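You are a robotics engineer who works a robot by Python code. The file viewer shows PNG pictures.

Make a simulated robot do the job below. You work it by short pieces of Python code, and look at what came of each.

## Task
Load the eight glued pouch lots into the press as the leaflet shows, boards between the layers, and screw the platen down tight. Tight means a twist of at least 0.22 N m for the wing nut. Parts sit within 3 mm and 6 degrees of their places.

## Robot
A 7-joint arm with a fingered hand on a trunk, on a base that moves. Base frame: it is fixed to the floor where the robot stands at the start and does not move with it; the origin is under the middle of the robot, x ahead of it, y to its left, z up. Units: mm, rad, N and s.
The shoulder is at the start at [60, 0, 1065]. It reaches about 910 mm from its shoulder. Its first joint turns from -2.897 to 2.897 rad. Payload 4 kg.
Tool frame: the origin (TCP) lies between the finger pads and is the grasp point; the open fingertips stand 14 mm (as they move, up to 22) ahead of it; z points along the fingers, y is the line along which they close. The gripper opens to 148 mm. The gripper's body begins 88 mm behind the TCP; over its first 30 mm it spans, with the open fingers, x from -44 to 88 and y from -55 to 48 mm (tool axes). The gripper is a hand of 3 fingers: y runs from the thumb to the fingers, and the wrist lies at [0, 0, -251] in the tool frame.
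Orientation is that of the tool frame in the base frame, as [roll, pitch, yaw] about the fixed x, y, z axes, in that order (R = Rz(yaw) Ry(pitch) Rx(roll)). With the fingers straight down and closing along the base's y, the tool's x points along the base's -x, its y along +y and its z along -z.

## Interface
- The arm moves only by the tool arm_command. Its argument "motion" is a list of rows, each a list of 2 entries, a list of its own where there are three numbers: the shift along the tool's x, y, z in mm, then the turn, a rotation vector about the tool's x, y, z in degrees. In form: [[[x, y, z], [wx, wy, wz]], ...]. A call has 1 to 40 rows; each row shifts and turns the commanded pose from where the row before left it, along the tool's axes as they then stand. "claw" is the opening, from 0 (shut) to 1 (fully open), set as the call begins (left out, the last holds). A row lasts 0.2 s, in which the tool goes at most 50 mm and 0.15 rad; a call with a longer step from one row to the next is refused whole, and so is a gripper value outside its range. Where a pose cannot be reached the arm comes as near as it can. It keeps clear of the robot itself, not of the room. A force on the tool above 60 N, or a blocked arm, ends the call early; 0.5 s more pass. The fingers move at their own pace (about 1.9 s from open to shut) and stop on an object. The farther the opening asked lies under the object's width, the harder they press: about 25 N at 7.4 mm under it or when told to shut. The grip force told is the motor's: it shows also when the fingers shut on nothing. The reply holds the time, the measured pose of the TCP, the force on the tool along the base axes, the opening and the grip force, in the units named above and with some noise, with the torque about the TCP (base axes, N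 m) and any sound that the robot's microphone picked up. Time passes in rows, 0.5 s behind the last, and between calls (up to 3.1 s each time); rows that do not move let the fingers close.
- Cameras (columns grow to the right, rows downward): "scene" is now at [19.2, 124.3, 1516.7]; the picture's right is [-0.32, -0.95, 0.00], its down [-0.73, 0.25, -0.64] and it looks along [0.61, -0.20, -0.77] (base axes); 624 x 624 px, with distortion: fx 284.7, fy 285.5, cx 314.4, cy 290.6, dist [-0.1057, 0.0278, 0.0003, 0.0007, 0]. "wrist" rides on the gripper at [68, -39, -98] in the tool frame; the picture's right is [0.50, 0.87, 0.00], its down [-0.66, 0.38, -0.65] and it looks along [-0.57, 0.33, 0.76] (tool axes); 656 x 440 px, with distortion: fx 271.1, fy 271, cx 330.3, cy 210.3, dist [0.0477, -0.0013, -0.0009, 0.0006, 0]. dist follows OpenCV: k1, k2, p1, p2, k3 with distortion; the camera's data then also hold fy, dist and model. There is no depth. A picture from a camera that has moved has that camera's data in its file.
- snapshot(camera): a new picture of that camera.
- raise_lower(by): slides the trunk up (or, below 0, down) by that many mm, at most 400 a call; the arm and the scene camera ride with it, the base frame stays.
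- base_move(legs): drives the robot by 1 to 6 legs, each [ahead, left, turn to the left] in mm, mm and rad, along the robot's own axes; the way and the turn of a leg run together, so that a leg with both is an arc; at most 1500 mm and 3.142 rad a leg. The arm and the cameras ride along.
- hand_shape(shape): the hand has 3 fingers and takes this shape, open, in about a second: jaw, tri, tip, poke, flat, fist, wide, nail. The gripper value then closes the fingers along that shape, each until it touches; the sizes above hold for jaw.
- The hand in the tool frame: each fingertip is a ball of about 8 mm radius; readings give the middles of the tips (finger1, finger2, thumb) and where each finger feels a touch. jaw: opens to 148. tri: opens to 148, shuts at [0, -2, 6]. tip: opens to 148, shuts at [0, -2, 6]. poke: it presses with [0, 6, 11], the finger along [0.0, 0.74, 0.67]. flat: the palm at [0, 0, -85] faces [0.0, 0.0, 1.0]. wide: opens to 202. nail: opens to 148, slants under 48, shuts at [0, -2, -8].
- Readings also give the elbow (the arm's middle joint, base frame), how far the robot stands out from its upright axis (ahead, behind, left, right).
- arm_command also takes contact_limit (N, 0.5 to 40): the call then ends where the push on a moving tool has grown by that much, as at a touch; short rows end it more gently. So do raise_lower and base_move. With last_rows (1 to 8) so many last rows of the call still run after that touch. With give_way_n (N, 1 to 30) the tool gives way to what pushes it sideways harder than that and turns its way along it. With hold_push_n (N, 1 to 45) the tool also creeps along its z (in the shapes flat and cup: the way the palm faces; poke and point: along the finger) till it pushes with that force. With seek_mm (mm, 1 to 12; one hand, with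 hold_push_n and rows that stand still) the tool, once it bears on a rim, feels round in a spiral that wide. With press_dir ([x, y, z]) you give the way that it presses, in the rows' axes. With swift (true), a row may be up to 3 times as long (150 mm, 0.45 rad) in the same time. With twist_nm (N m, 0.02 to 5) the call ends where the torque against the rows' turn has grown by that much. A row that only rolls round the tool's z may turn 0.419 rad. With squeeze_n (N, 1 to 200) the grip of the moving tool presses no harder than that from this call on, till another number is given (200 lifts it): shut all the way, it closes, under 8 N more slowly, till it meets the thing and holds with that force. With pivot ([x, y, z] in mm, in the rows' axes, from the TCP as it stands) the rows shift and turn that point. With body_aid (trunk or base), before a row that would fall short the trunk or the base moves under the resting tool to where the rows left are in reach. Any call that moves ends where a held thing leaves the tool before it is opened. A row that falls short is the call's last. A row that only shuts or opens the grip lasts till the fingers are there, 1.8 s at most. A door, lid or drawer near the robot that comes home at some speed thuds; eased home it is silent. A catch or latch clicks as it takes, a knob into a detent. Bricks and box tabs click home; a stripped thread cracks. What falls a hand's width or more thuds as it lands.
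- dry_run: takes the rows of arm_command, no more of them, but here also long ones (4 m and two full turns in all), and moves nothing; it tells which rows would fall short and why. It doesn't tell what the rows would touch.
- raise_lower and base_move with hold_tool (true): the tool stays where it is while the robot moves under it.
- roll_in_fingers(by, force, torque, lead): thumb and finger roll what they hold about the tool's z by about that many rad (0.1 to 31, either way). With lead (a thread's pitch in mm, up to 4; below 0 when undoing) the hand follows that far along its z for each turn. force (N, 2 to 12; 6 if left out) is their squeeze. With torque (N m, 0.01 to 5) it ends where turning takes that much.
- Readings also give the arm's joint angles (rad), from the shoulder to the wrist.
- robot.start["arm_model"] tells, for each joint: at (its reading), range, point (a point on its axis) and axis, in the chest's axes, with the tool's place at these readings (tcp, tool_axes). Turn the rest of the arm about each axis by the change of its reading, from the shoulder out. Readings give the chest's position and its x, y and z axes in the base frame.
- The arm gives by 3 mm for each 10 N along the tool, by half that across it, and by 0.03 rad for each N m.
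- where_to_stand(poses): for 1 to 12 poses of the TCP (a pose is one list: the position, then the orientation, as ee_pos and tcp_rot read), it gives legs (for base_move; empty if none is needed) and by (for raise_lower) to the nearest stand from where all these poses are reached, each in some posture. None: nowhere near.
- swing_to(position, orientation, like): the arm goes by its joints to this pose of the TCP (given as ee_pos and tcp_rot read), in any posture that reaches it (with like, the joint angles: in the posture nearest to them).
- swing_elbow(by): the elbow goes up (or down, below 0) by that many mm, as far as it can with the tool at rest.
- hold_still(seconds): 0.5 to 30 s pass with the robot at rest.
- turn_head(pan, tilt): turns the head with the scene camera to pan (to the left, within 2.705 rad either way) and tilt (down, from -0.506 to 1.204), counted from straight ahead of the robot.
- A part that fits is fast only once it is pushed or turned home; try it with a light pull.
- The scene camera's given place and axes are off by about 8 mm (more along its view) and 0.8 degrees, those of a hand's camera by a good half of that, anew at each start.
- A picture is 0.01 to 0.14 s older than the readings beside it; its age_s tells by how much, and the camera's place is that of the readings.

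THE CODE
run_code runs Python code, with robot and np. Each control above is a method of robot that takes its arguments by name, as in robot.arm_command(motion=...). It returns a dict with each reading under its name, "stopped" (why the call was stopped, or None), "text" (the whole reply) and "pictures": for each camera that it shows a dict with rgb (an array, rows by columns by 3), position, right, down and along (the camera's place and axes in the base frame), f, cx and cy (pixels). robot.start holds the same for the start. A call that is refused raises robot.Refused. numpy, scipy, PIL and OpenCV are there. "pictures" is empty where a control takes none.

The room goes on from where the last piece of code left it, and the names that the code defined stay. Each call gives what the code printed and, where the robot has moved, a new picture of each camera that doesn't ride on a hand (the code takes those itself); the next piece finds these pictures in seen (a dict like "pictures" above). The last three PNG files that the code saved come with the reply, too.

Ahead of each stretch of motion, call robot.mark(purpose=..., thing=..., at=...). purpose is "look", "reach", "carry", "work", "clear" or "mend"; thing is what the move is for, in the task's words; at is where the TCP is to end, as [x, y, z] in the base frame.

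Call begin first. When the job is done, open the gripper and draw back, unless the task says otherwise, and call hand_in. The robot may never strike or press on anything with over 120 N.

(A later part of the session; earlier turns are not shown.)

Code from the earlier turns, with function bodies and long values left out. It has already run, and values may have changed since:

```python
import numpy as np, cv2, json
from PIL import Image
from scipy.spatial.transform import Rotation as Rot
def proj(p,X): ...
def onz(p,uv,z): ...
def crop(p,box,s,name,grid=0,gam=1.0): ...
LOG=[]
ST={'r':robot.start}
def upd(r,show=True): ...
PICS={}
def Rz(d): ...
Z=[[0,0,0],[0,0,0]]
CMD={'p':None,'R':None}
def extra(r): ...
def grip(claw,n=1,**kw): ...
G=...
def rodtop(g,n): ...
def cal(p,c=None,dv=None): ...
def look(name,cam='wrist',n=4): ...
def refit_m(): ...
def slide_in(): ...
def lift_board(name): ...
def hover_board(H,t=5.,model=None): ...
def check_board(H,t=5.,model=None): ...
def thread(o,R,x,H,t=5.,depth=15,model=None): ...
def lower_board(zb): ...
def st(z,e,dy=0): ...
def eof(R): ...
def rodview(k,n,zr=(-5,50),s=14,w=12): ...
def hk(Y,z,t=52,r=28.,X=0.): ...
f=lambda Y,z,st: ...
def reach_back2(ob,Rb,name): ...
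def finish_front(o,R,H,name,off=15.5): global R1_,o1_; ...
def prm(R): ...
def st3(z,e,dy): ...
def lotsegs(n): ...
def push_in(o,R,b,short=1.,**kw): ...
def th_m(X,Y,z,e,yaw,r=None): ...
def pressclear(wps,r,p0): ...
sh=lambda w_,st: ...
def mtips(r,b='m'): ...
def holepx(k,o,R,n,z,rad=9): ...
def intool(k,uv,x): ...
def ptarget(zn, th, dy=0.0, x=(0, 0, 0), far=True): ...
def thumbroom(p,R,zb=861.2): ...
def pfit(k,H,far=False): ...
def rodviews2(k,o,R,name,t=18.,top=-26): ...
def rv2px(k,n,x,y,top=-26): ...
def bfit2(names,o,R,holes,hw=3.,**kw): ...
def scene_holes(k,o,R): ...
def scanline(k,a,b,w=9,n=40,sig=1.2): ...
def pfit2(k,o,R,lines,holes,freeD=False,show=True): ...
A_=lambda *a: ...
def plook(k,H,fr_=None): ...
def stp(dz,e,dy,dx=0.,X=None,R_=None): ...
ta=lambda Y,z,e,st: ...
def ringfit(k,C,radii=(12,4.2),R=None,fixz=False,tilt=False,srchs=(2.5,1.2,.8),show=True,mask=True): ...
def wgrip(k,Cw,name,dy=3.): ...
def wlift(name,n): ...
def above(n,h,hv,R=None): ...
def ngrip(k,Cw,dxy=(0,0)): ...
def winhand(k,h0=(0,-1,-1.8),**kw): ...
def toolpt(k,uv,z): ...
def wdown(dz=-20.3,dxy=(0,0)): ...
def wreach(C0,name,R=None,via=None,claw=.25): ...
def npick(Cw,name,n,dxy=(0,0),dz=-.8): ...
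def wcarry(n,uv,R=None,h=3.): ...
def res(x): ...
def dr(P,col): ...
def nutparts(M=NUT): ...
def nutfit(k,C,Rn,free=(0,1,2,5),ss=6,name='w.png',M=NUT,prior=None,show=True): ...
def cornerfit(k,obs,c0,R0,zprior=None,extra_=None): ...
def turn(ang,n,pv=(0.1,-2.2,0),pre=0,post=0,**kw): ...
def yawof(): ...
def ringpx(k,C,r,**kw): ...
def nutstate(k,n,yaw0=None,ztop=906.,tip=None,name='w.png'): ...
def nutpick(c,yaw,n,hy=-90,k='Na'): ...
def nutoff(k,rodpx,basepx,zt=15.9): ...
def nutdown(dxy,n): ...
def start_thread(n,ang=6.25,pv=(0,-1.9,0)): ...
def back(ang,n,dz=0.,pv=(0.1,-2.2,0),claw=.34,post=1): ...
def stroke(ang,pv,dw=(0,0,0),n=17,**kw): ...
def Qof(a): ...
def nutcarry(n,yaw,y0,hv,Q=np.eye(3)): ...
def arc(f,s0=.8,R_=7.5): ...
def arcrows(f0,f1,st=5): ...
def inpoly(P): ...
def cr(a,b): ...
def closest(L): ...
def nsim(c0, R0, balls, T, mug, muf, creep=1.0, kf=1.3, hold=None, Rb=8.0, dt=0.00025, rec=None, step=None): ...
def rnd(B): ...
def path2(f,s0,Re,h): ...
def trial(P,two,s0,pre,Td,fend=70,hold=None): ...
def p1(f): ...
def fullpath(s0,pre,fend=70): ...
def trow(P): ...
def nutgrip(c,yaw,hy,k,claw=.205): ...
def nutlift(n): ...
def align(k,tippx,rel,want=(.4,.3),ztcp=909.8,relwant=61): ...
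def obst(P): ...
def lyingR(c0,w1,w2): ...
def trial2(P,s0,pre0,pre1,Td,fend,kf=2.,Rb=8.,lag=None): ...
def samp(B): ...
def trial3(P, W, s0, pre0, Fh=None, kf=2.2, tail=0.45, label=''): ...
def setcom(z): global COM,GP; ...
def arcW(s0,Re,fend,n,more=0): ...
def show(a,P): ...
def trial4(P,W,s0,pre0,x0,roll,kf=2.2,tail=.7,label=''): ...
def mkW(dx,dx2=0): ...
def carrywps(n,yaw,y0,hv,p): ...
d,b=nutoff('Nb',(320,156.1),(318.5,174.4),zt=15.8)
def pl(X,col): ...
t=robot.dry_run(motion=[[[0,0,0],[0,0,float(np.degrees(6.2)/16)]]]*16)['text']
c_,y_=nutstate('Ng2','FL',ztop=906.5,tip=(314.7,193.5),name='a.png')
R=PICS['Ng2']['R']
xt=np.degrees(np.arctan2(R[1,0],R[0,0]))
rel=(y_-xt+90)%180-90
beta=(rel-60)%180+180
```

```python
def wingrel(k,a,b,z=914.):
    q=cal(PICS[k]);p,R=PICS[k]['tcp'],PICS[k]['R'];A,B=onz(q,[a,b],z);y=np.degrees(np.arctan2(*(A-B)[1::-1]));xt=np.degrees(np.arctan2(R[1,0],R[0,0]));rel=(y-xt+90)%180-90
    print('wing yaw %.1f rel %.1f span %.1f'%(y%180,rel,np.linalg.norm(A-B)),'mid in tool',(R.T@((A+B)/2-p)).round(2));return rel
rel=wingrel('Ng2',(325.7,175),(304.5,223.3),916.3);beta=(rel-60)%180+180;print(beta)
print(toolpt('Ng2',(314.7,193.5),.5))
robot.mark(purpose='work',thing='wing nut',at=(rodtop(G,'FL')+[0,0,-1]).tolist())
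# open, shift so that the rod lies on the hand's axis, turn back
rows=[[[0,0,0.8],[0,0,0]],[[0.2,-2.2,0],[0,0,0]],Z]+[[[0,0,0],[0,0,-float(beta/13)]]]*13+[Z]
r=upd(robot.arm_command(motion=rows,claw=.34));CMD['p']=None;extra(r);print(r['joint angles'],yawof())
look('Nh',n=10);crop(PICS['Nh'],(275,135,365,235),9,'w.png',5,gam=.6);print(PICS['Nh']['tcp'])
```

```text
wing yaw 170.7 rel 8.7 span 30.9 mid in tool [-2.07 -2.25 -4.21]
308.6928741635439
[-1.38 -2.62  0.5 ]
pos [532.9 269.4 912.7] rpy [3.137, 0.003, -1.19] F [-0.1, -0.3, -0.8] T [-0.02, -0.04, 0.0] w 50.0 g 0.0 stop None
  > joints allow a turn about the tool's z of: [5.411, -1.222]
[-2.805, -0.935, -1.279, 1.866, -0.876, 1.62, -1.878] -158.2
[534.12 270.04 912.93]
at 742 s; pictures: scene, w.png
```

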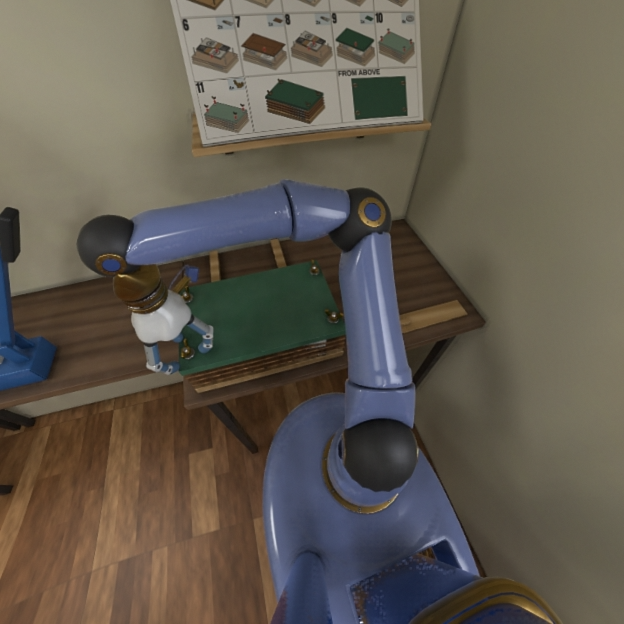

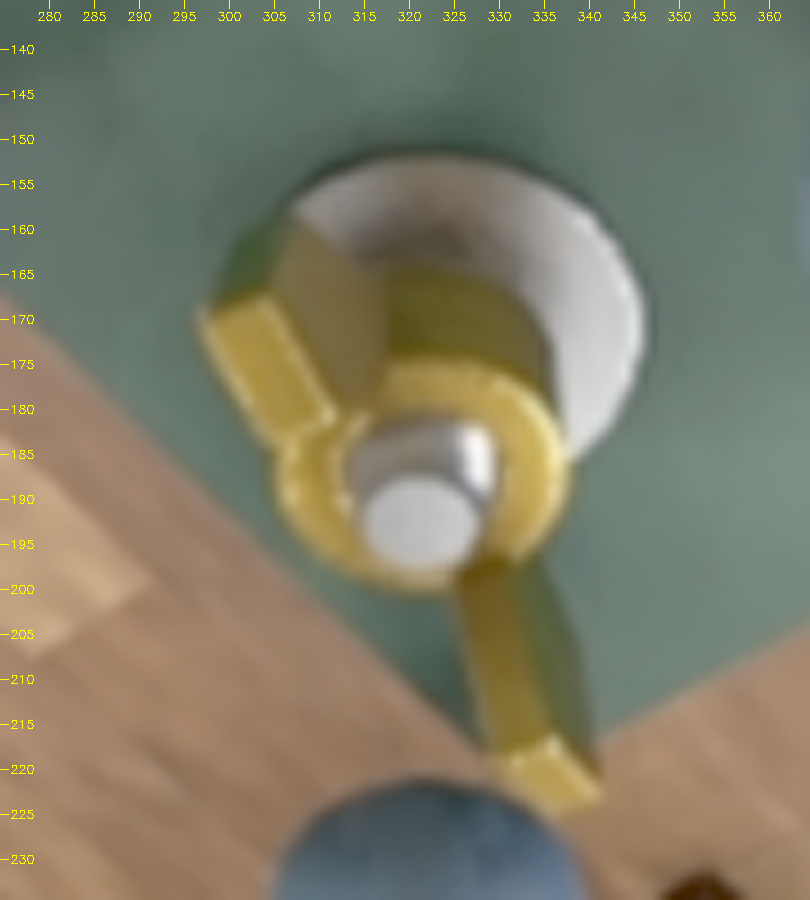

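```python
rel=wingrel('Nh',(304.3,175.7),(335.7,221),916.1);t=toolpt('Nh',(321.2,192.6),1.6);print(t)
def stroke2(ang,sh=(0,0,0),n=None,drift=(0,0,0),pre=2,post=2,k='Ni',**kw):
    # sh: first shift (tool axes); drift: world shift spread over the stroke
    n=n or int(np.ceil(ang/22.5));R=Rot.from_euler('xyz',ST['r']['tcp_rot']).as_matrix();rows=[[[float(x) for x in sh],[0,0,0]]]+[Z]*pre
    for i in range(n):
        rows.append([(R.T@np.array(drift,float)/n).round(3).tolist(),[0,0,float(ang/n)]]);R=R@Rz(ang/n)
    y0=yawof();r=upd(robot.arm_command(motion=rows+[Z]*post,claw=0,**kw));CMD['p']=None;extra(r)
    print('  tips',r['fingertips'],'q',r['joint angles'],'yaw',y0,'->',yawof())
    look(k,n=10);crop(PICS[k],(275,135,365,235),9,'w.png',5,gam=.6);print(PICS[k]['tcp']);return r
sh=[t[0]-.3,t[1]-0.,2.]
try: r=stroke2(303,sh,drift=(1.5,0,-1),squeeze_n=8,twist_nm=.1)
except robot.Refused as e: print(e)
```

```text
wing yaw 168.5 rel 56.7 span 30.8 mid in tool [-0.74  0.63 -3.16]
[-0.13  0.21  1.6 ]
pos [532.9 270.5 907.8] rpy [-3.141, 0.007, -0.205] F [-2.8, 1.0, 0.4] T [0.01, 0.01, 0.05] w 13.3 g 7.9 stop None
  > mean force: [-2.58, 0.68, 0.37]
  > touch: [[6.8, 5.1, 6.1], [-7.3, 5.6, 4.6], [3.6, -9.1, 5.4]]
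  > joints allow a turn about the tool's z of: [0.175, -6.283]
  tips [[11.9, 8.5, 5.1], [-11.8, 6.4, 4.9], [-0.4, -13.1, 4.6]] q [-2.831, -0.22, -1.895, 1.878, -0.218, 1.204, 2.782] yaw -158.2 -> -101.7
[533.32 270.47 909.27]
at 746 s; pictures: scene, w.png
```

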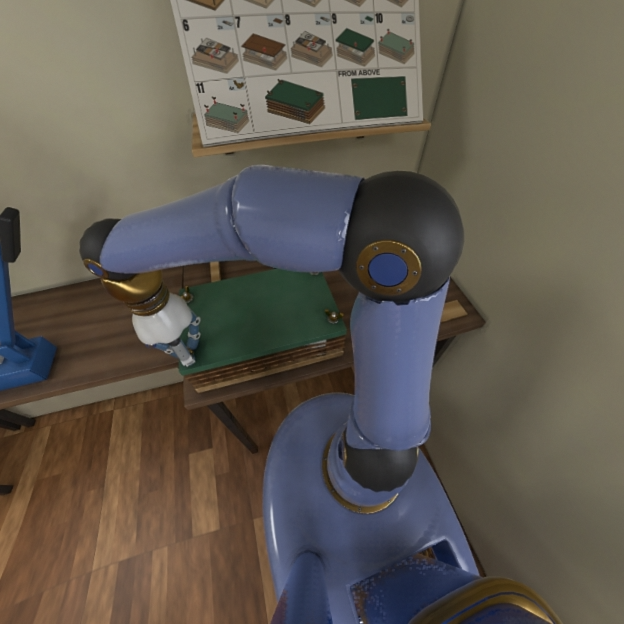

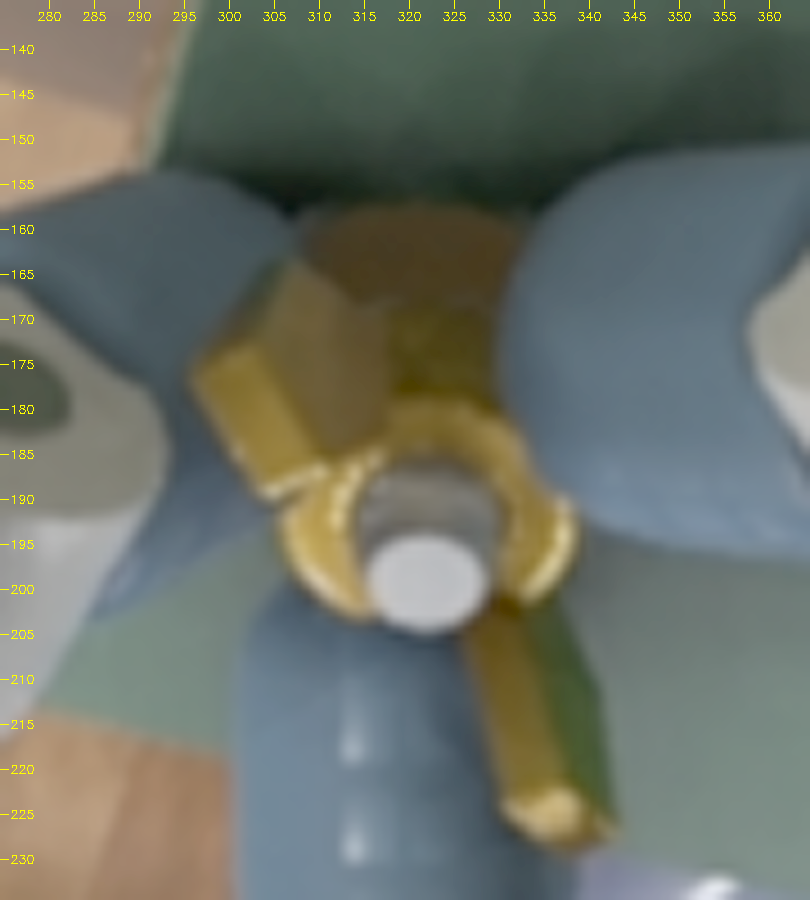

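```python
rel=wingrel('Ni',(303.5,181),(336.3,225.5),915.);print(toolpt('Ni',(322,199.3),-2.6))
def back2(beta,sh=(0,0,0),drift=(0,0,0),k='Nh',claw=.34):
    n=int(np.ceil(beta/23.9));R=Rot.from_euler('xyz',ST['r']['tcp_rot']).as_matrix();rows=[[[float(x) for x in sh],[0,0,0]],Z,Z]
    for i in range(n):
        rows.append([(R.T@np.array(drift,float)/n).round(3).tolist(),[0,0,-float(beta/n)]]);R=R@Rz(-beta/n)
    r=upd(robot.arm_command(motion=rows+[Z],claw=claw));CMD['p']=None;extra(r);print(r['joint angles'],yawof())
    look(k,n=10);crop(PICS[k],(275,135,365,235),9,'w.png',5,gam=.6);print(PICS[k]['tcp']);return r
r=back2(358,sh=(0,0,-.5),drift=(-2,-1,0))
```

```text
wing yaw 46.1 rel 57.9 span 30.7 mid in tool [-1.47  1.05 -5.72]
[-0.57  0.99 -2.6 ]
pos [532.4 268.8 910.6] rpy [-3.139, 0.006, -0.226] F [-0.5, -0.2, 0.0] T [0.03, 0.02, -0.01] w 49.3 g 0.1 stop None
  > joints allow a turn about the tool's z of: [6.283, -0.175]
[-2.834, -1.031, -1.223, 1.88, -0.944, 1.688, -2.775] -102.9
[533.18 269.42 908.77]
at 751 s; pictures: scene, w.png
```

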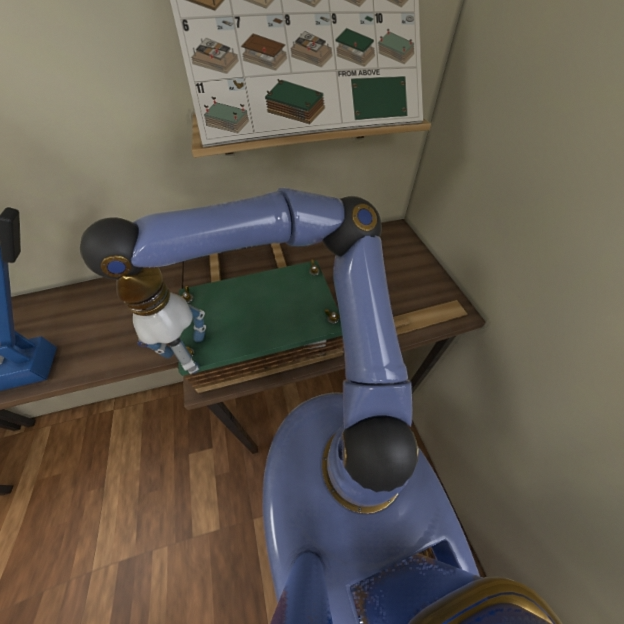

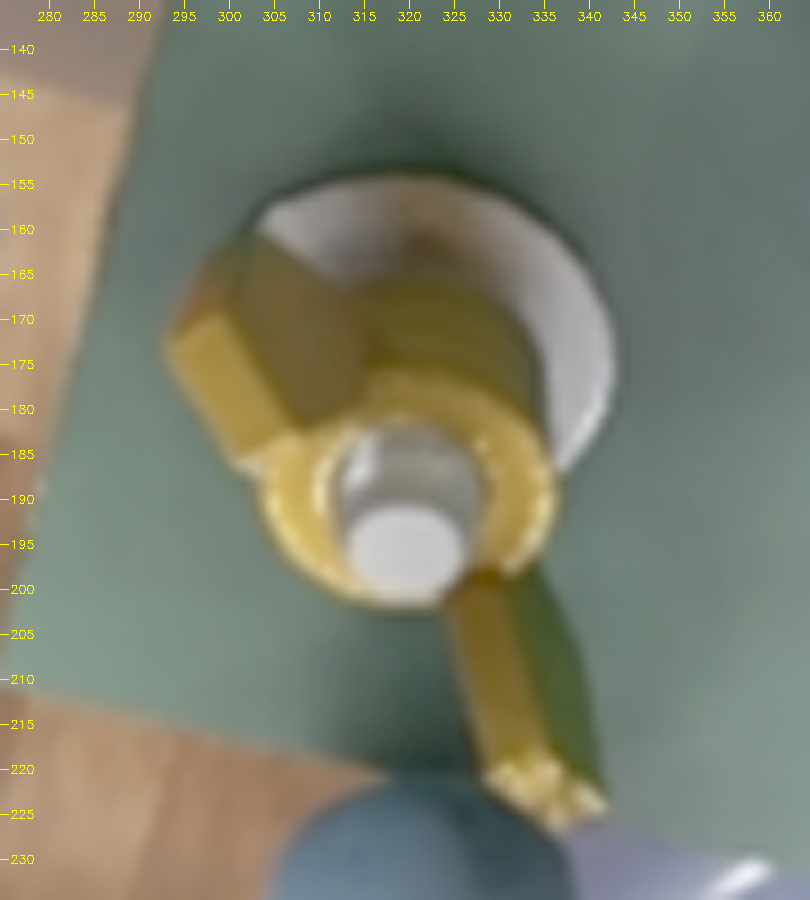

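```python
t=toolpt('Nh',(319.6,196),-1.3);print(t)
r=stroke2(358,[t[0]-.2,t[1]-.5,0],drift=(1.0,0.3,0),squeeze_n=8,twist_nm=.1)
```

```text
[-0.3  -0.48 -1.3 ]
pos [531.2 269.1 909. ] rpy [3.14, 0.003, -0.208] F [-2.6, 0.9, 1.2] T [0.09, 0.04, 0.05] w 6.2 g 8.4 stop None
  > mean force: [-3.49, 0.76, 0.06]
  > touch: [[8.6, 5.0, 5.9], [-5.4, 4.2, 6.2], [2.4, -7.8, 8.3]]
  > joints allow a turn about the tool's z of: [0.175, -6.283]
  tips [[13.9, 8.2, 5.5], [-10.7, 7.6, 5.4], [-0.3, -12.2, 7.4]] q [-2.843, -0.208, -1.913, 1.878, -0.206, 1.204, 2.775] yaw -102.9 -> -101.9
[530.14 271.06 908.96]
at 755 s; pictures: scene, w.png
```

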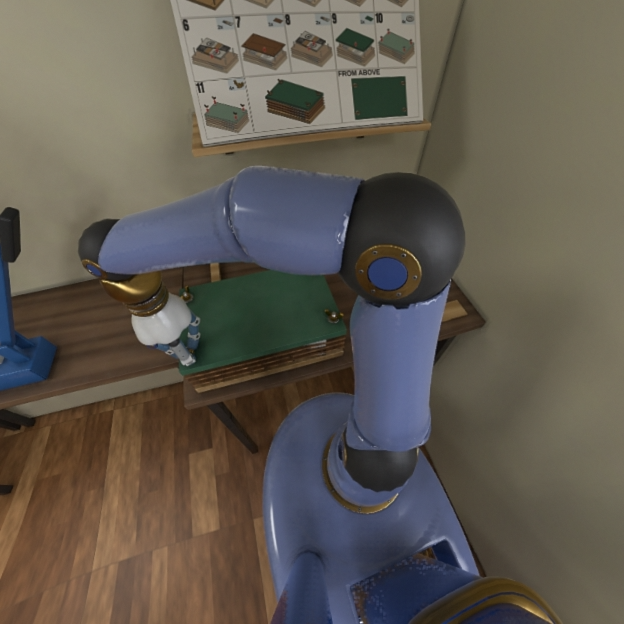

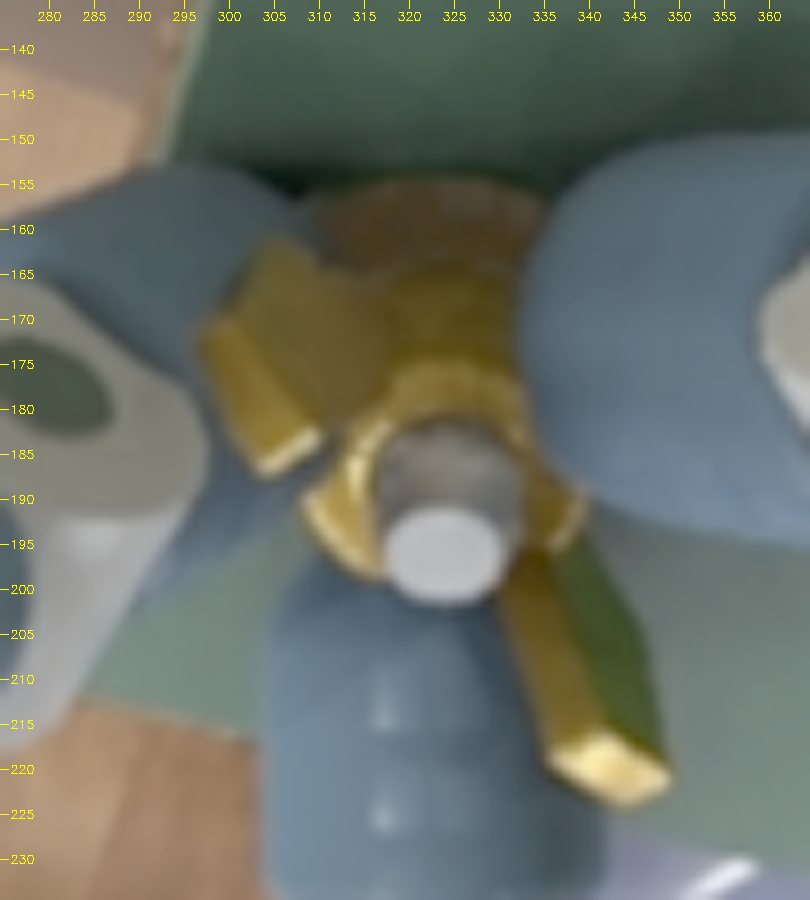

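```python
rel=wingrel('Ni',(303.3,178.5),(342.3,220),913.7)
r=back2(360,sh=(0,0,0),drift=(-1,-.7,0))
```

```text
wing yaw 53.1 rel 64.9 span 30.5 mid in tool [ 0.74  1.43 -4.74]
pos [532.6 270.3 910.5] rpy [-3.14, 0.006, -0.194] F [0.9, 0.0, 0.5] T [0.02, -0.03, -0.01] w 50.9 g 0.0 stop None
  > joints allow a turn about the tool's z of: [6.283, -0.175]
[-2.854, -1.065, -1.204, 1.876, -0.969, 1.719, -2.784] -101.1
[532.95 270.14 909.73]
at 761 s; pictures: scene, w.png
```

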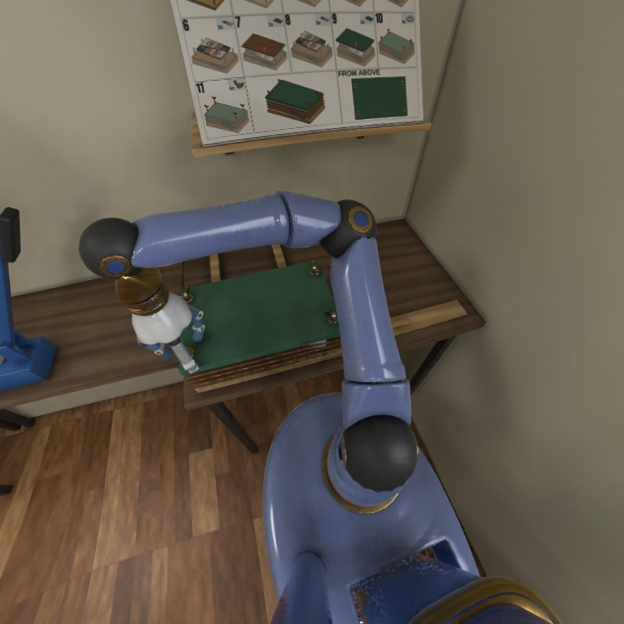

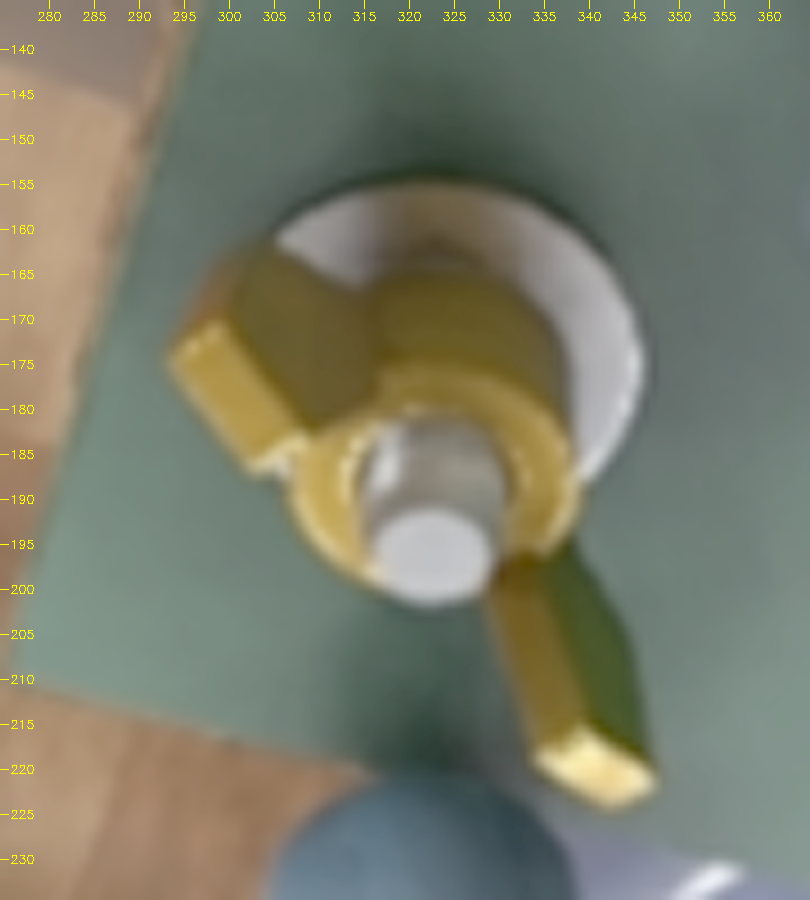

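```python
t=toolpt('Nh',(322.6,196.4),-1.1);print(t)
s0=robot.snapshot(camera='scene')['pictures']['scene'];PRE=s0
r=stroke2(245,[t[0]-.2,t[1]-.3,0.2],n=35,post=2,squeeze_n=25,twist_nm=.16)
rel=None
```

```text
[ 0.05  0.94 -1.1 ]
pos [532.5 263.5 909.4] rpy [-3.138, 0.005, 1.806] F [1.9, -11.2, 0.5] T [0.01, -0.05, 0.03] w 10.6 g 25.2 stop None
  > mean force: [2.46, -11.14, 0.14]
  > touch: [[10.1, 6.0, 5.4], [-3.2, 3.6, 5.4], [2.3, -7.1, 5.1]]
  > joints allow a turn about the tool's z of: [2.269, -4.363]
  tips [[14.6, 8.1, 5.4], [-7.8, 3.6, 4.6], [0.4, -10.4, 4.8]] q [-2.735, -0.265, -1.766, 1.888, -0.278, 1.22, 0.826] yaw -101.1 -> 13.5
[530.76 263.63 908.11]
at 770 s; pictures: scene, w.png
```

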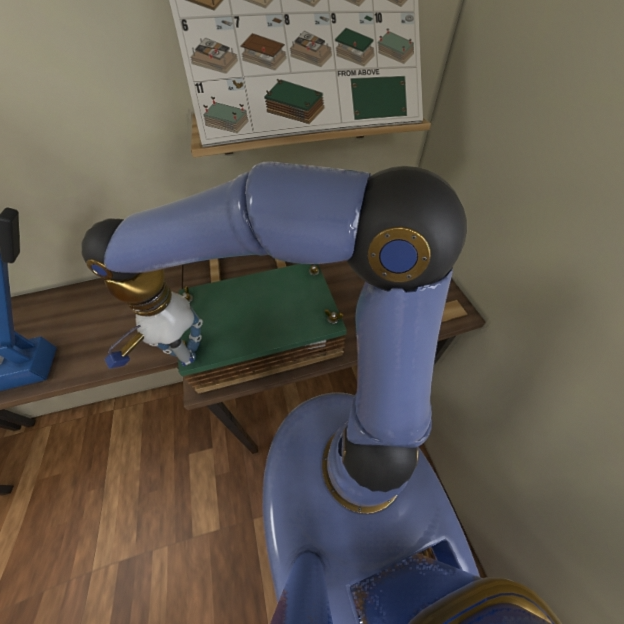

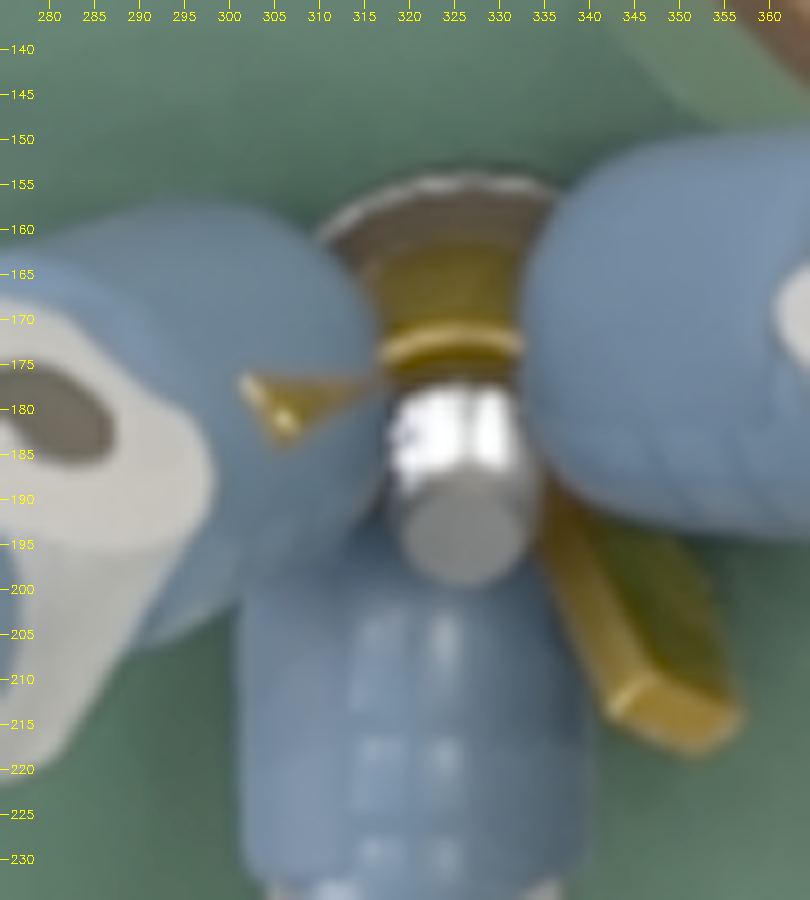

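```python
t=toolpt('Ni',(326.2,193.8),-2.5);print('rod in tool',t)
w=toolpt('Ni',(349.5,214),-4.5);print('far wing',w,np.degrees(np.arctan2(*(w-t)[1::-1])),np.linalg.norm((w-t)[:2]))
print(ST['r']['text'])
s1=robot.snapshot(camera='scene')['pictures']['scene']
f=lambda s:cv2.resize(s['rgb'][250:410,150:370],None,fx=4.5,fy=4.5,interpolation=cv2.INTER_CUBIC)
Image.fromarray(np.vstack([f(PRE),f(s1)])).save('a.png');print(PRE['position'],s1['position'])
Image.fromarray(cv2.resize(PICS['Ni']['rgb'].astype(np.uint8),None,fx=1.6,fy=1.6,interpolation=cv2.INTER_CUBIC)).save('b.png')
```

```text
rod in tool [ 3.2   1.17 -2.5 ]
far wing [-0.71 16.29 -4.5 ] 104.4986773586024 15.616046008397563
clock: 770.5
ee_pos: [532.5, 263.5, 909.4]
tcp_rot: [-3.138, 0.005, 1.806]
wrist_force: [1.9, -11.2, 0.5]
mean force: [2.46, -11.14, 0.14]
wrist_torque: [0.01, -0.05, 0.03]
width: 10.6
gripper_force: 25.2
shape: jaw
fingertips: [[14.6, 8.1, 5.4], [-7.8, 3.6, 4.6], [0.4, -10.4, 4.8]]
touch: [[10.1, 6.0, 5.4], [-3.2, 3.6, 5.4], [2.3, -7.1, 5.1]]
joint angles: [-2.735, -0.265, -1.766, 1.888, -0.278, 1.22, 0.826]
elbow: [369.6, -6.3, 1237.0]
joints allow a turn about the tool's z of: [2.269, -4.363]
trunk travel left (down, up): [-352.0, 238.0]
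robot x, y, heading: [204.9, 1.3, -0.004]
stands out: [375.0, 323.0, 347.0, 264.0]
chest position: [209.1, 0.7, 916.1]
chest axes: [[1.0, -0.0002, -0.0003], [0.0002, 1.0, 0.0009], [0.0003, -0.0009, 1.0]]
head pan, tilt: [-0.325, 0.876]
[ 228.1  125.2 1368.3] [ 228.3  123.8 1368.3]
at 770 s; pictures: a.png, b.png
```

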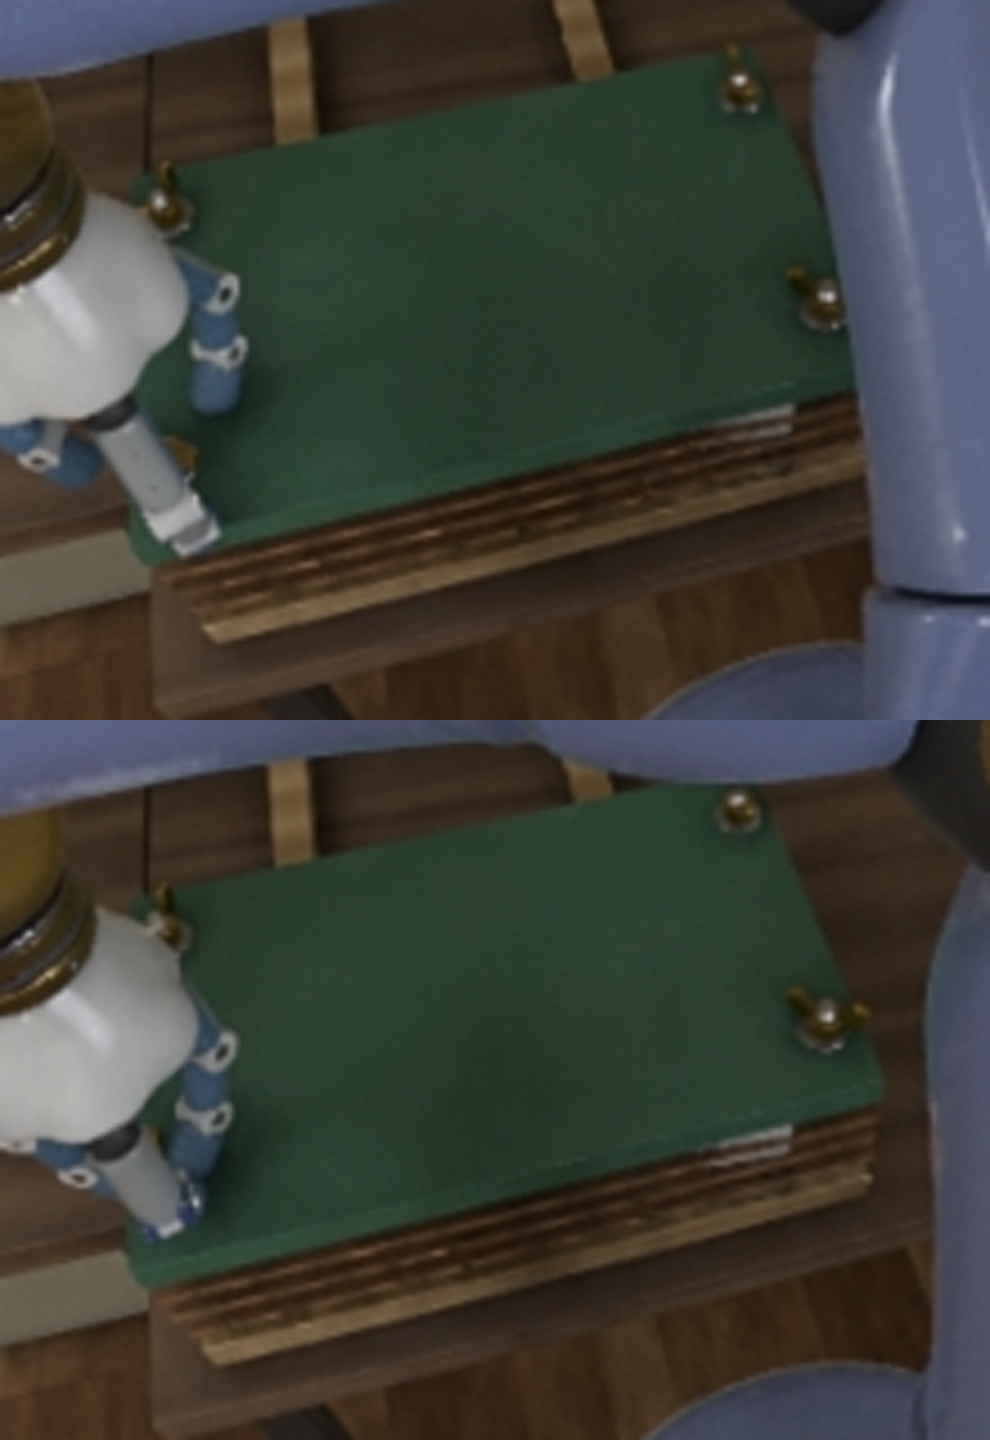

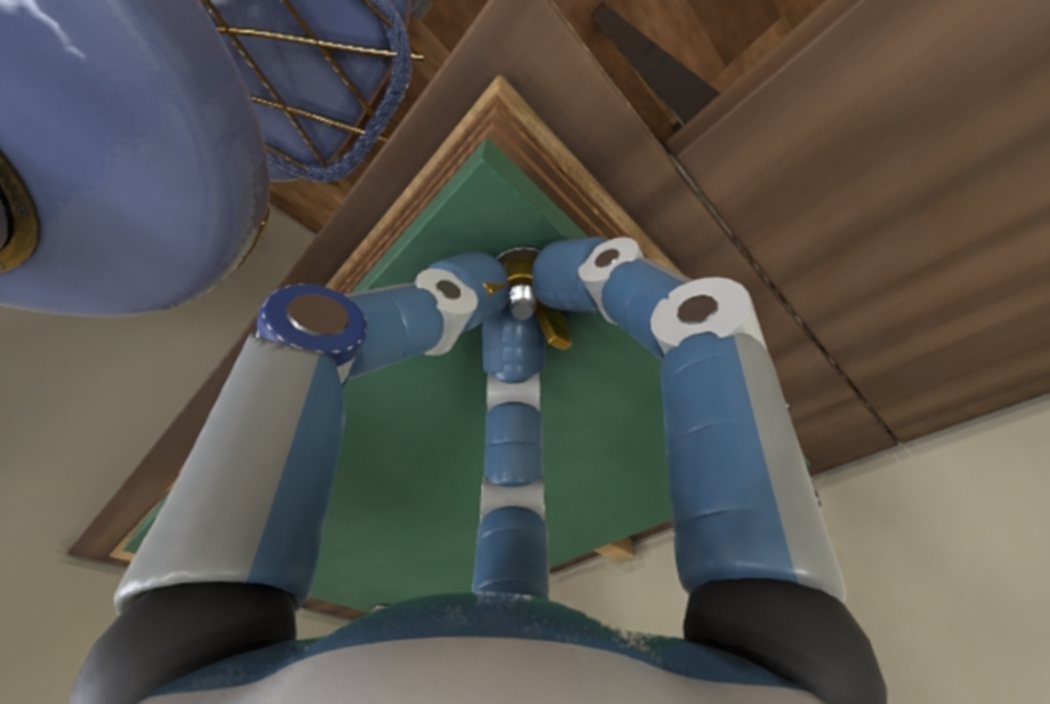

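```python
print(robot.dry_run(motion=[Z])['text'])
R=Rot.from_euler('xyz',ST['r']['tcp_rot']).as_matrix();p=np.array(ST['r']['ee_pos'])
print((p+np.array(ST['r']['fingertips'])@R.T).round(1))
for l in LOG[-45:]:
    if l['gripper_force']<.5: print(l['width'],np.round(np.hypot(*np.array(l['fingertips'])[:,:2].T),1),end='; ')
```

```text
every row is in reach
fingertips at the last pose, as now bent (base frame): [[536.0, 284.0, 905.0], [538.0, 262.0, 905.0], [522.0, 266.0, 905.0]]
[[537.  279.6 903.9]
 [537.8 256.7 904.8]
 [522.3 261.4 904.6]]
36.9 [26.8 25.8 26. ]; 37.3 [26.8 25.8 26. ]; 37.3 [26.8 25.8 26. ]; 36.1 [26.8 25.8 26. ]; 36.5 [26.8 25.8 26.8]; 29.2 [23.3 22.  23.1]; 50.3 [34.3 32.5 32.7]; 50.3 [33.9 34.  32.1]; 50.3 [33.9 34.  32.1]; 44.5 [30.4 29.6 30. ]; 44.2 [30.1 29.6 30. ]; 30.3 [24.  23.  23.3]; 30.3 [24.  23.  23.3]; 19.0 [18.3 18.6 18.9]; 19.0 [18.3 18.6 18.9]; 34.8 [26.1 26.6 26.3]; 35.7 [26.1 26.6 25. ]; 35.5 [26.1 26.6 25. ]; 37.1 [26.1 26.6 27.3]; 37.1 [26.1 26.6 27.3]; 36.8 [26.1 26.6 27.3]; 34.8 [26.1 26.6 26.4]; 36.2 [25.3 25.  26.3]; 50.0 [33.2 32.9 33.5]; 49.3 [33.9 33.4 33.3]; 50.9 [34.1 32.9 32.8];
at 770 s; pictures: scene
```

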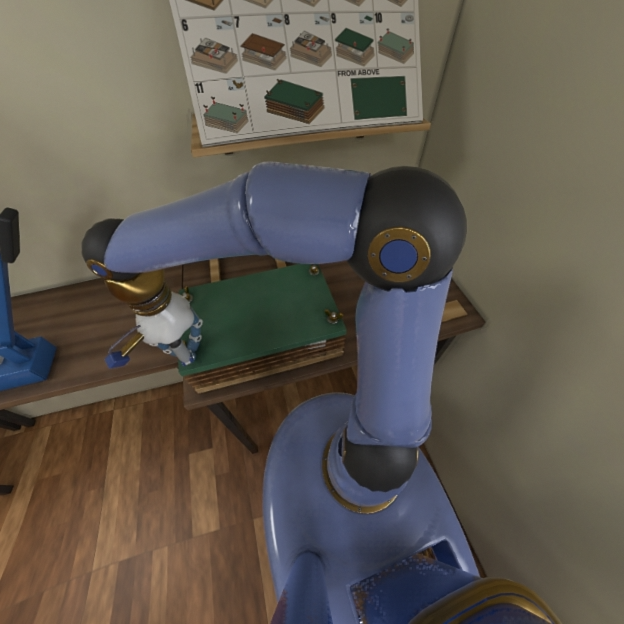

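```python
robot.mark(purpose='work',thing='wing nut',at=[539,260,913.5])
r=upd(robot.arm_command(motion=[[[-4.7,0,0],[0,0,0]],[[-5,5.2,-4.2],[0,0,0]],Z],claw=.135));CMD['p']=None;extra(r);print(r['fingertips'])
look('Nt',n=10);crop(PICS['Nt'],(270,125,370,235),8,'w.png',5,gam=.6);print(PICS['Nt']['tcp'])
```

```text
pos [538.5 259.4 912.6] rpy [-3.136, 0.0, 1.807] F [-0.6, 1.1, -0.4] T [-0.01, -0.01, -0.01] w 20.5 g 0.1 stop None
  > joints allow a turn about the tool's z of: [2.269, -4.538]
[[16.6, 10.5, 5.3], [-10.4, 7.1, 4.9], [0.0, -13.4, 3.5]]
[538.17 261.19 913.85]
at 772 s; pictures: scene, w.png
```

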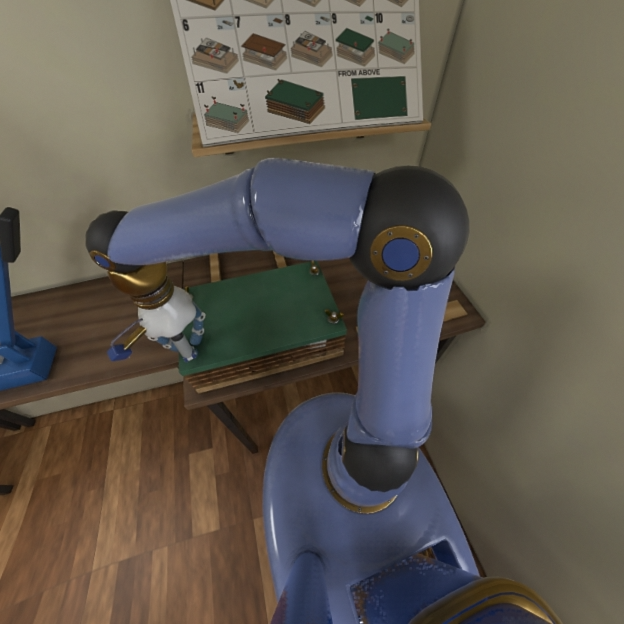

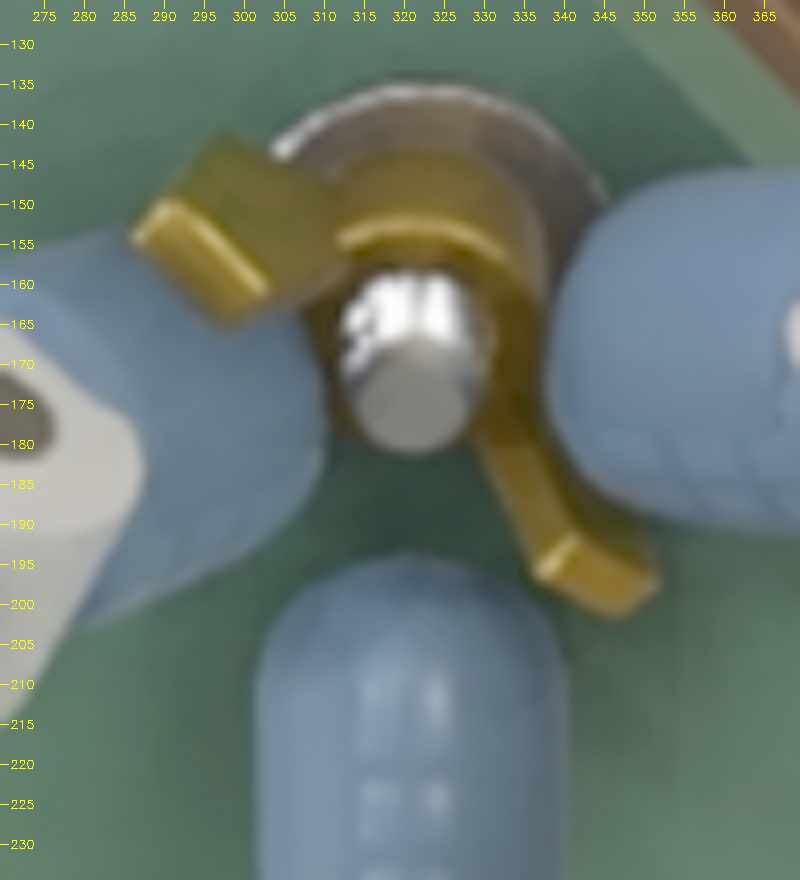

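```python
t=toolpt('Nt',(321,175),1.9);print('rod',t);rel=wingrel('Nt',(294.5,157.3),(344.3,196.7),913.)
r=upd(robot.hold_still(seconds=.5));print(r['fingertips'],r.get('touch'))
```

```text
rod [ 8.55 -4.56  1.9 ]
wing yaw 178.9 rel 75.5 span 31.0 mid in tool [ 7.61 -4.11  0.87]
pos [538.5 259.5 912.8] rpy [-3.137, 0.0, 1.807] F [1.0, -0.2, 0.7] T [0.0, 0.0, 0.0] w 17.0 g 0.0 stop None
[[16.0, 8.8, 5.8], [-11.6, 6.6, 4.7], [-0.3, -14.7, 5.6]] [[9.8, 6.4, 7.1], None, [4.4, -10.8, 9.1]]
at 772 s; pictures: scene
```

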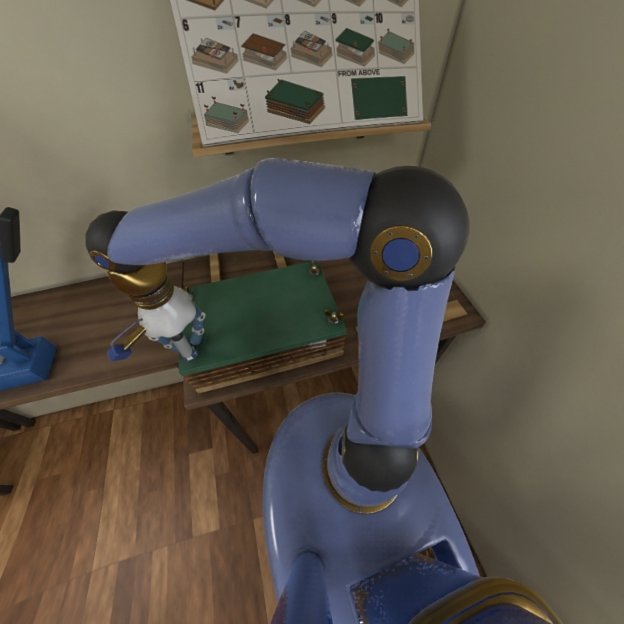

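```python
r=grip(.26,n=1)
r=grip(.14,n=2);print(r.get('touch'))
look('Nt',n=10);crop(PICS['Nt'],(270,125,370,235),8,'w.png',5,gam=.6);print(PICS['Nt']['tcp'])
```

```text
pos [538.4 259.5 912.6] rpy [-3.136, 0.0, 1.807] F [-0.9, 0.2, -0.5] T [-0.03, 0.02, 0.0] w 38.4 g 0.0 stop None
  tips [[23.7, 14.2, 6.2], [-23.6, 13.6, 5.8], [0.0, -28.0, 5.7]]
  > mean force: [0.03, -0.02, 0.43]
  > joints allow a turn about the tool's z of: [2.269, -4.538]
pos [538.5 259.9 912.7] rpy [-3.137, 0.0, 1.807] F [0.3, 0.4, 0.7] T [-0.01, 0.0, -0.02] w 21.5 g 0.1 stop None
  tips [[15.5, 8.3, 5.0], [-10.9, 7.1, 3.6], [0.0, -14.9, 4.4]]
  > mean force: [0.05, 0.28, 0.11]
  > touch: [[10.1, 5.8, 4.8], -, -]
  > joints allow a turn about the tool's z of: [2.269, -4.538]
[[10.1, 5.8, 4.8], None, None]
[538.21 261.63 913.85]
at 774 s; pictures: scene, w.png
```

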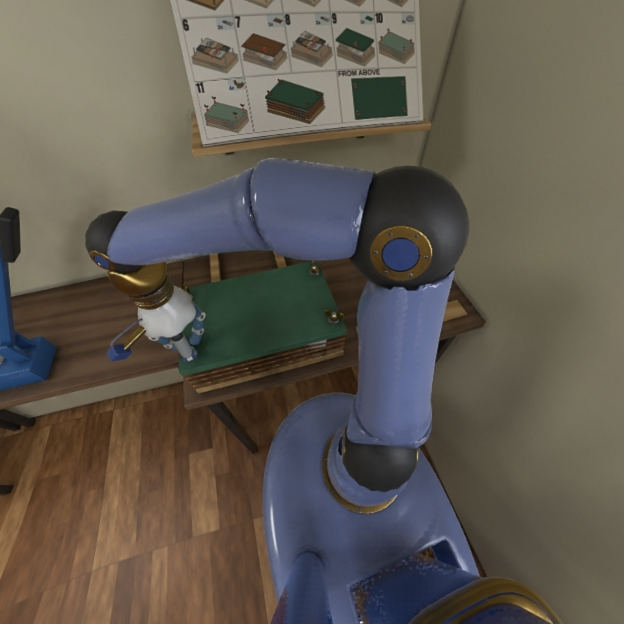

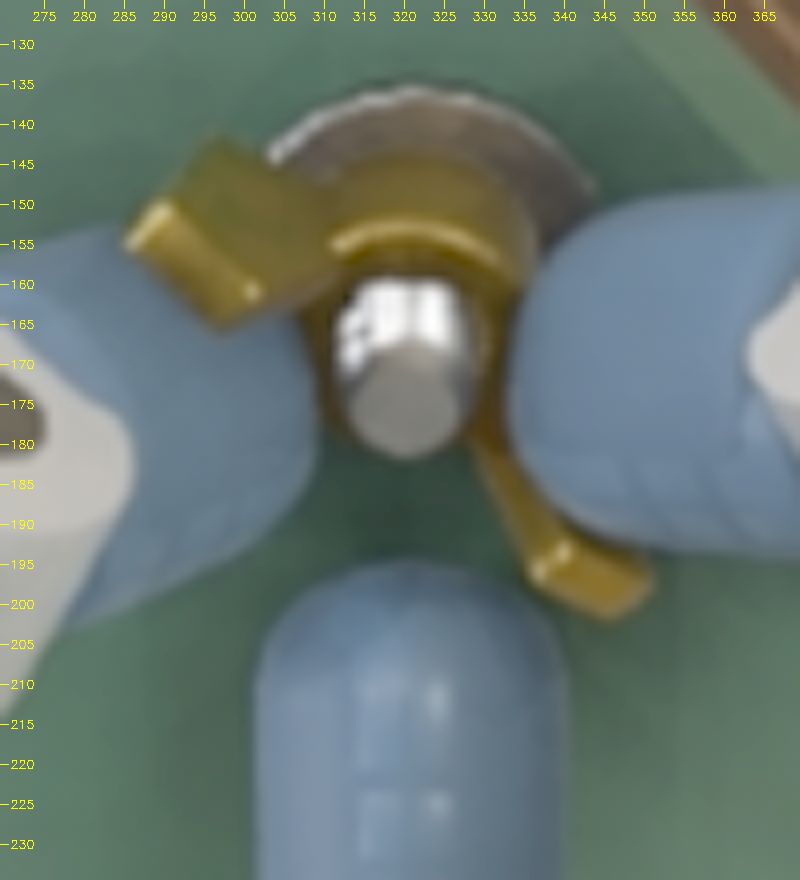

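```python
def pturn(ang,n,pv,post=2,k='Nt',**kw):
    rows=[[[0,0,0],[0,0,float(ang/n)]]]*n+[Z]*post
    y0=yawof();r=upd(robot.arm_command(motion=rows,pivot=[float(x) for x in pv],**kw));CMD['p']=None;extra(r)
    R=Rot.from_euler('xyz',r['tcp_rot']).as_matrix();F=np.array(r.get('mean force',r['wrist_force']),float)
    print('  tips',r['fingertips'],'q',r['joint angles'],'yaw',y0,'->',yawof(),'F tool',(R.T@F).round(1),'T about rod %.3f'%(r['wrist_torque'][2]-np.cross(R@np.r_[pv[:2],0]/1000,F)[2]))
    look(k,n=10);crop(PICS[k],(270,125,370,235),8,'w.png',5,gam=.6);print(PICS[k]['tcp']);return r
print([k for k in ST['r'] if k!='pictures'])
r=pturn(119,17,(8.3,-4.6,0),twist_nm=.15)
```

```text
['stopped', 'text', 'clock', 'ee_pos', 'tcp_rot', 'wrist_force', 'mean force', 'wrist_torque', 'width', 'gripper_force', 'shape', 'fingertips', 'touch', 'joint angles', 'elbow', "joints allow a turn about the tool's z of", 'trunk travel left (down, up)', 'robot x, y, heading', 'stands out', 'chest position', 'chest axes', 'head pan, tilt']
pos [523.8 263.8 913.5] rpy [-3.139, 0.005, -0.272] F [1.7, 1.1, 0.0] T [0.01, -0.03, 0.08] w 20.7 g 0.1 stop None
  > mean force: [1.33, 0.4, -1.1]
  > touch: [[9.0, 9.1, 5.6], -, [7.2, -20.7, 3.4]]
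  > joints allow a turn about the tool's z of: [0.175, -6.283]
  tips [[16.3, 9.7, 5.9], [-16.1, 8.5, 6.3], [0.2, -19.1, 5.7]] q [-2.766, -0.145, -1.868, 1.902, -0.145, 1.201, 2.791] yaw 13.5 -> -105.6 F tool [ 1.2 -0.7  1.1] T about rod 0.079
[523.2  264.86 914.44]
at 778 s; pictures: scene, w.png
```

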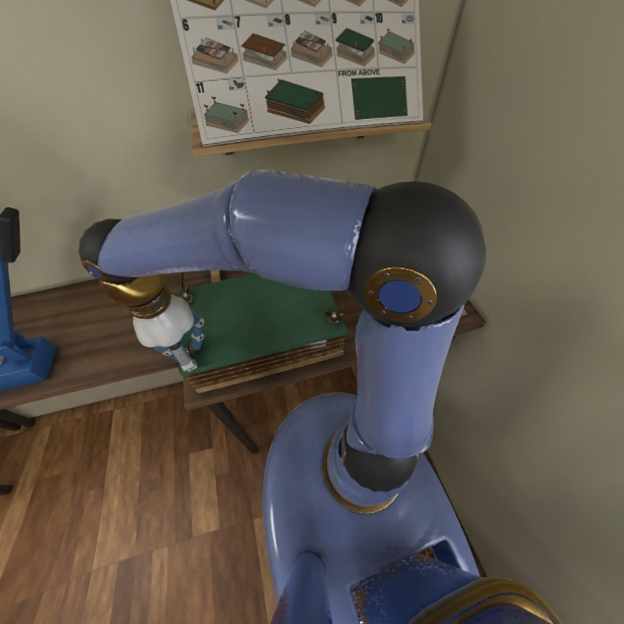

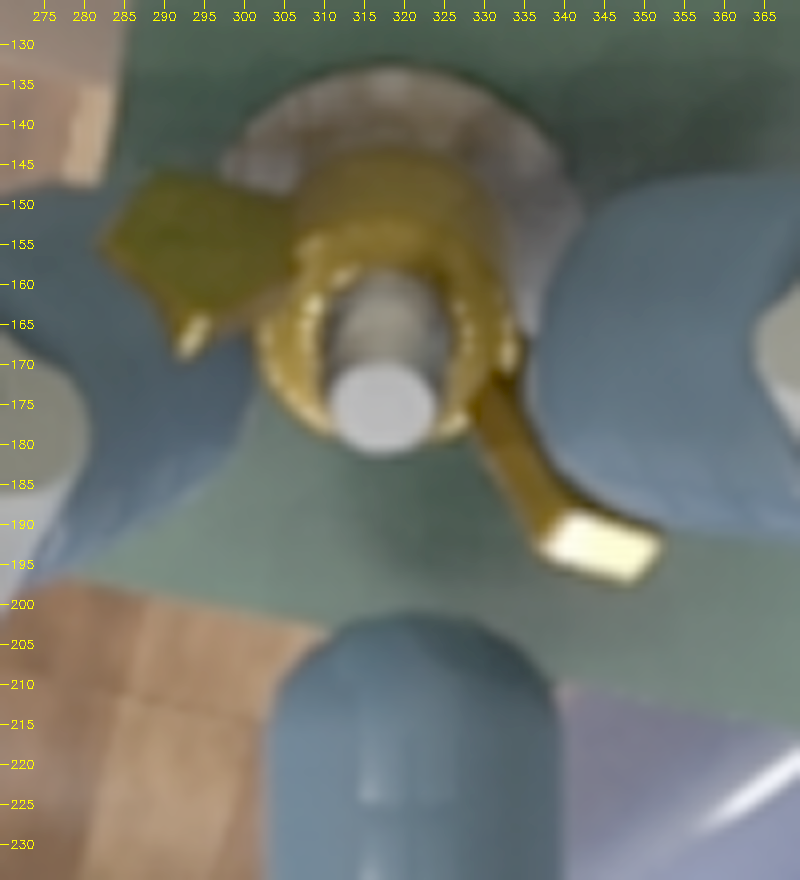

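```python
def depth(k,tip,edge,rad):
    q=cal(PICS[k]);z=911.2+(PICS[k]['tcp'][2]-PICS[k]['ee'][0][2])/2;X=onz(q,[tip],z)[0];d=q['position']-X;d[2]=0;d/=np.linalg.norm(d)
    zz=np.linspace(0,25,501);v=proj(q,X+rad*d-np.c_[0*zz,0*zz,zz])[:,1];return round(float(zz[np.argmin(abs(v-edge))]),2)
for k,tip,ew,eb,eh in[('Nd2',(317,189),149,161.5,172.5),('Ng2',(314.7,193.5),153,164.5,175.5),('Nh',(322.6,196.4),154.6,164.3,175.5),('Nt',(317.3,175.4),133,143,152.3)]:
    print(k,'washer',depth(k,tip,ew,12),'hub base',depth(k,tip,eb,7.7),'hub top',depth(k,tip,eh,7.7))
ims=[crop(PICS[k],(tx-30,ty-52,tx+30,ty+10),8,None,5,gam=.6) for k,tx,ty in[('Nd2',317,189),('Nh',323,196),('Nt',317,175)]];Image.fromarray(np.hstack(ims)).save('a.png')
Image.fromarray(cv2.resize(PICS['Nt']['rgb'].astype(np.uint8),None,fx=1.6,fy=1.6,interpolation=cv2.INTER_CUBIC)).save('b.png')
```

```text
Nd2 washer 16.95 hub base 12.3 hub top 2.55
Ng2 washer 17.45 hub base 13.7 hub top 3.9
Nh washer 18.2 hub base 16.15 hub top 6.2
Nt washer 18.6 hub base 16.75 hub top 7.65
at 778 s; pictures: a.png, b.png
```

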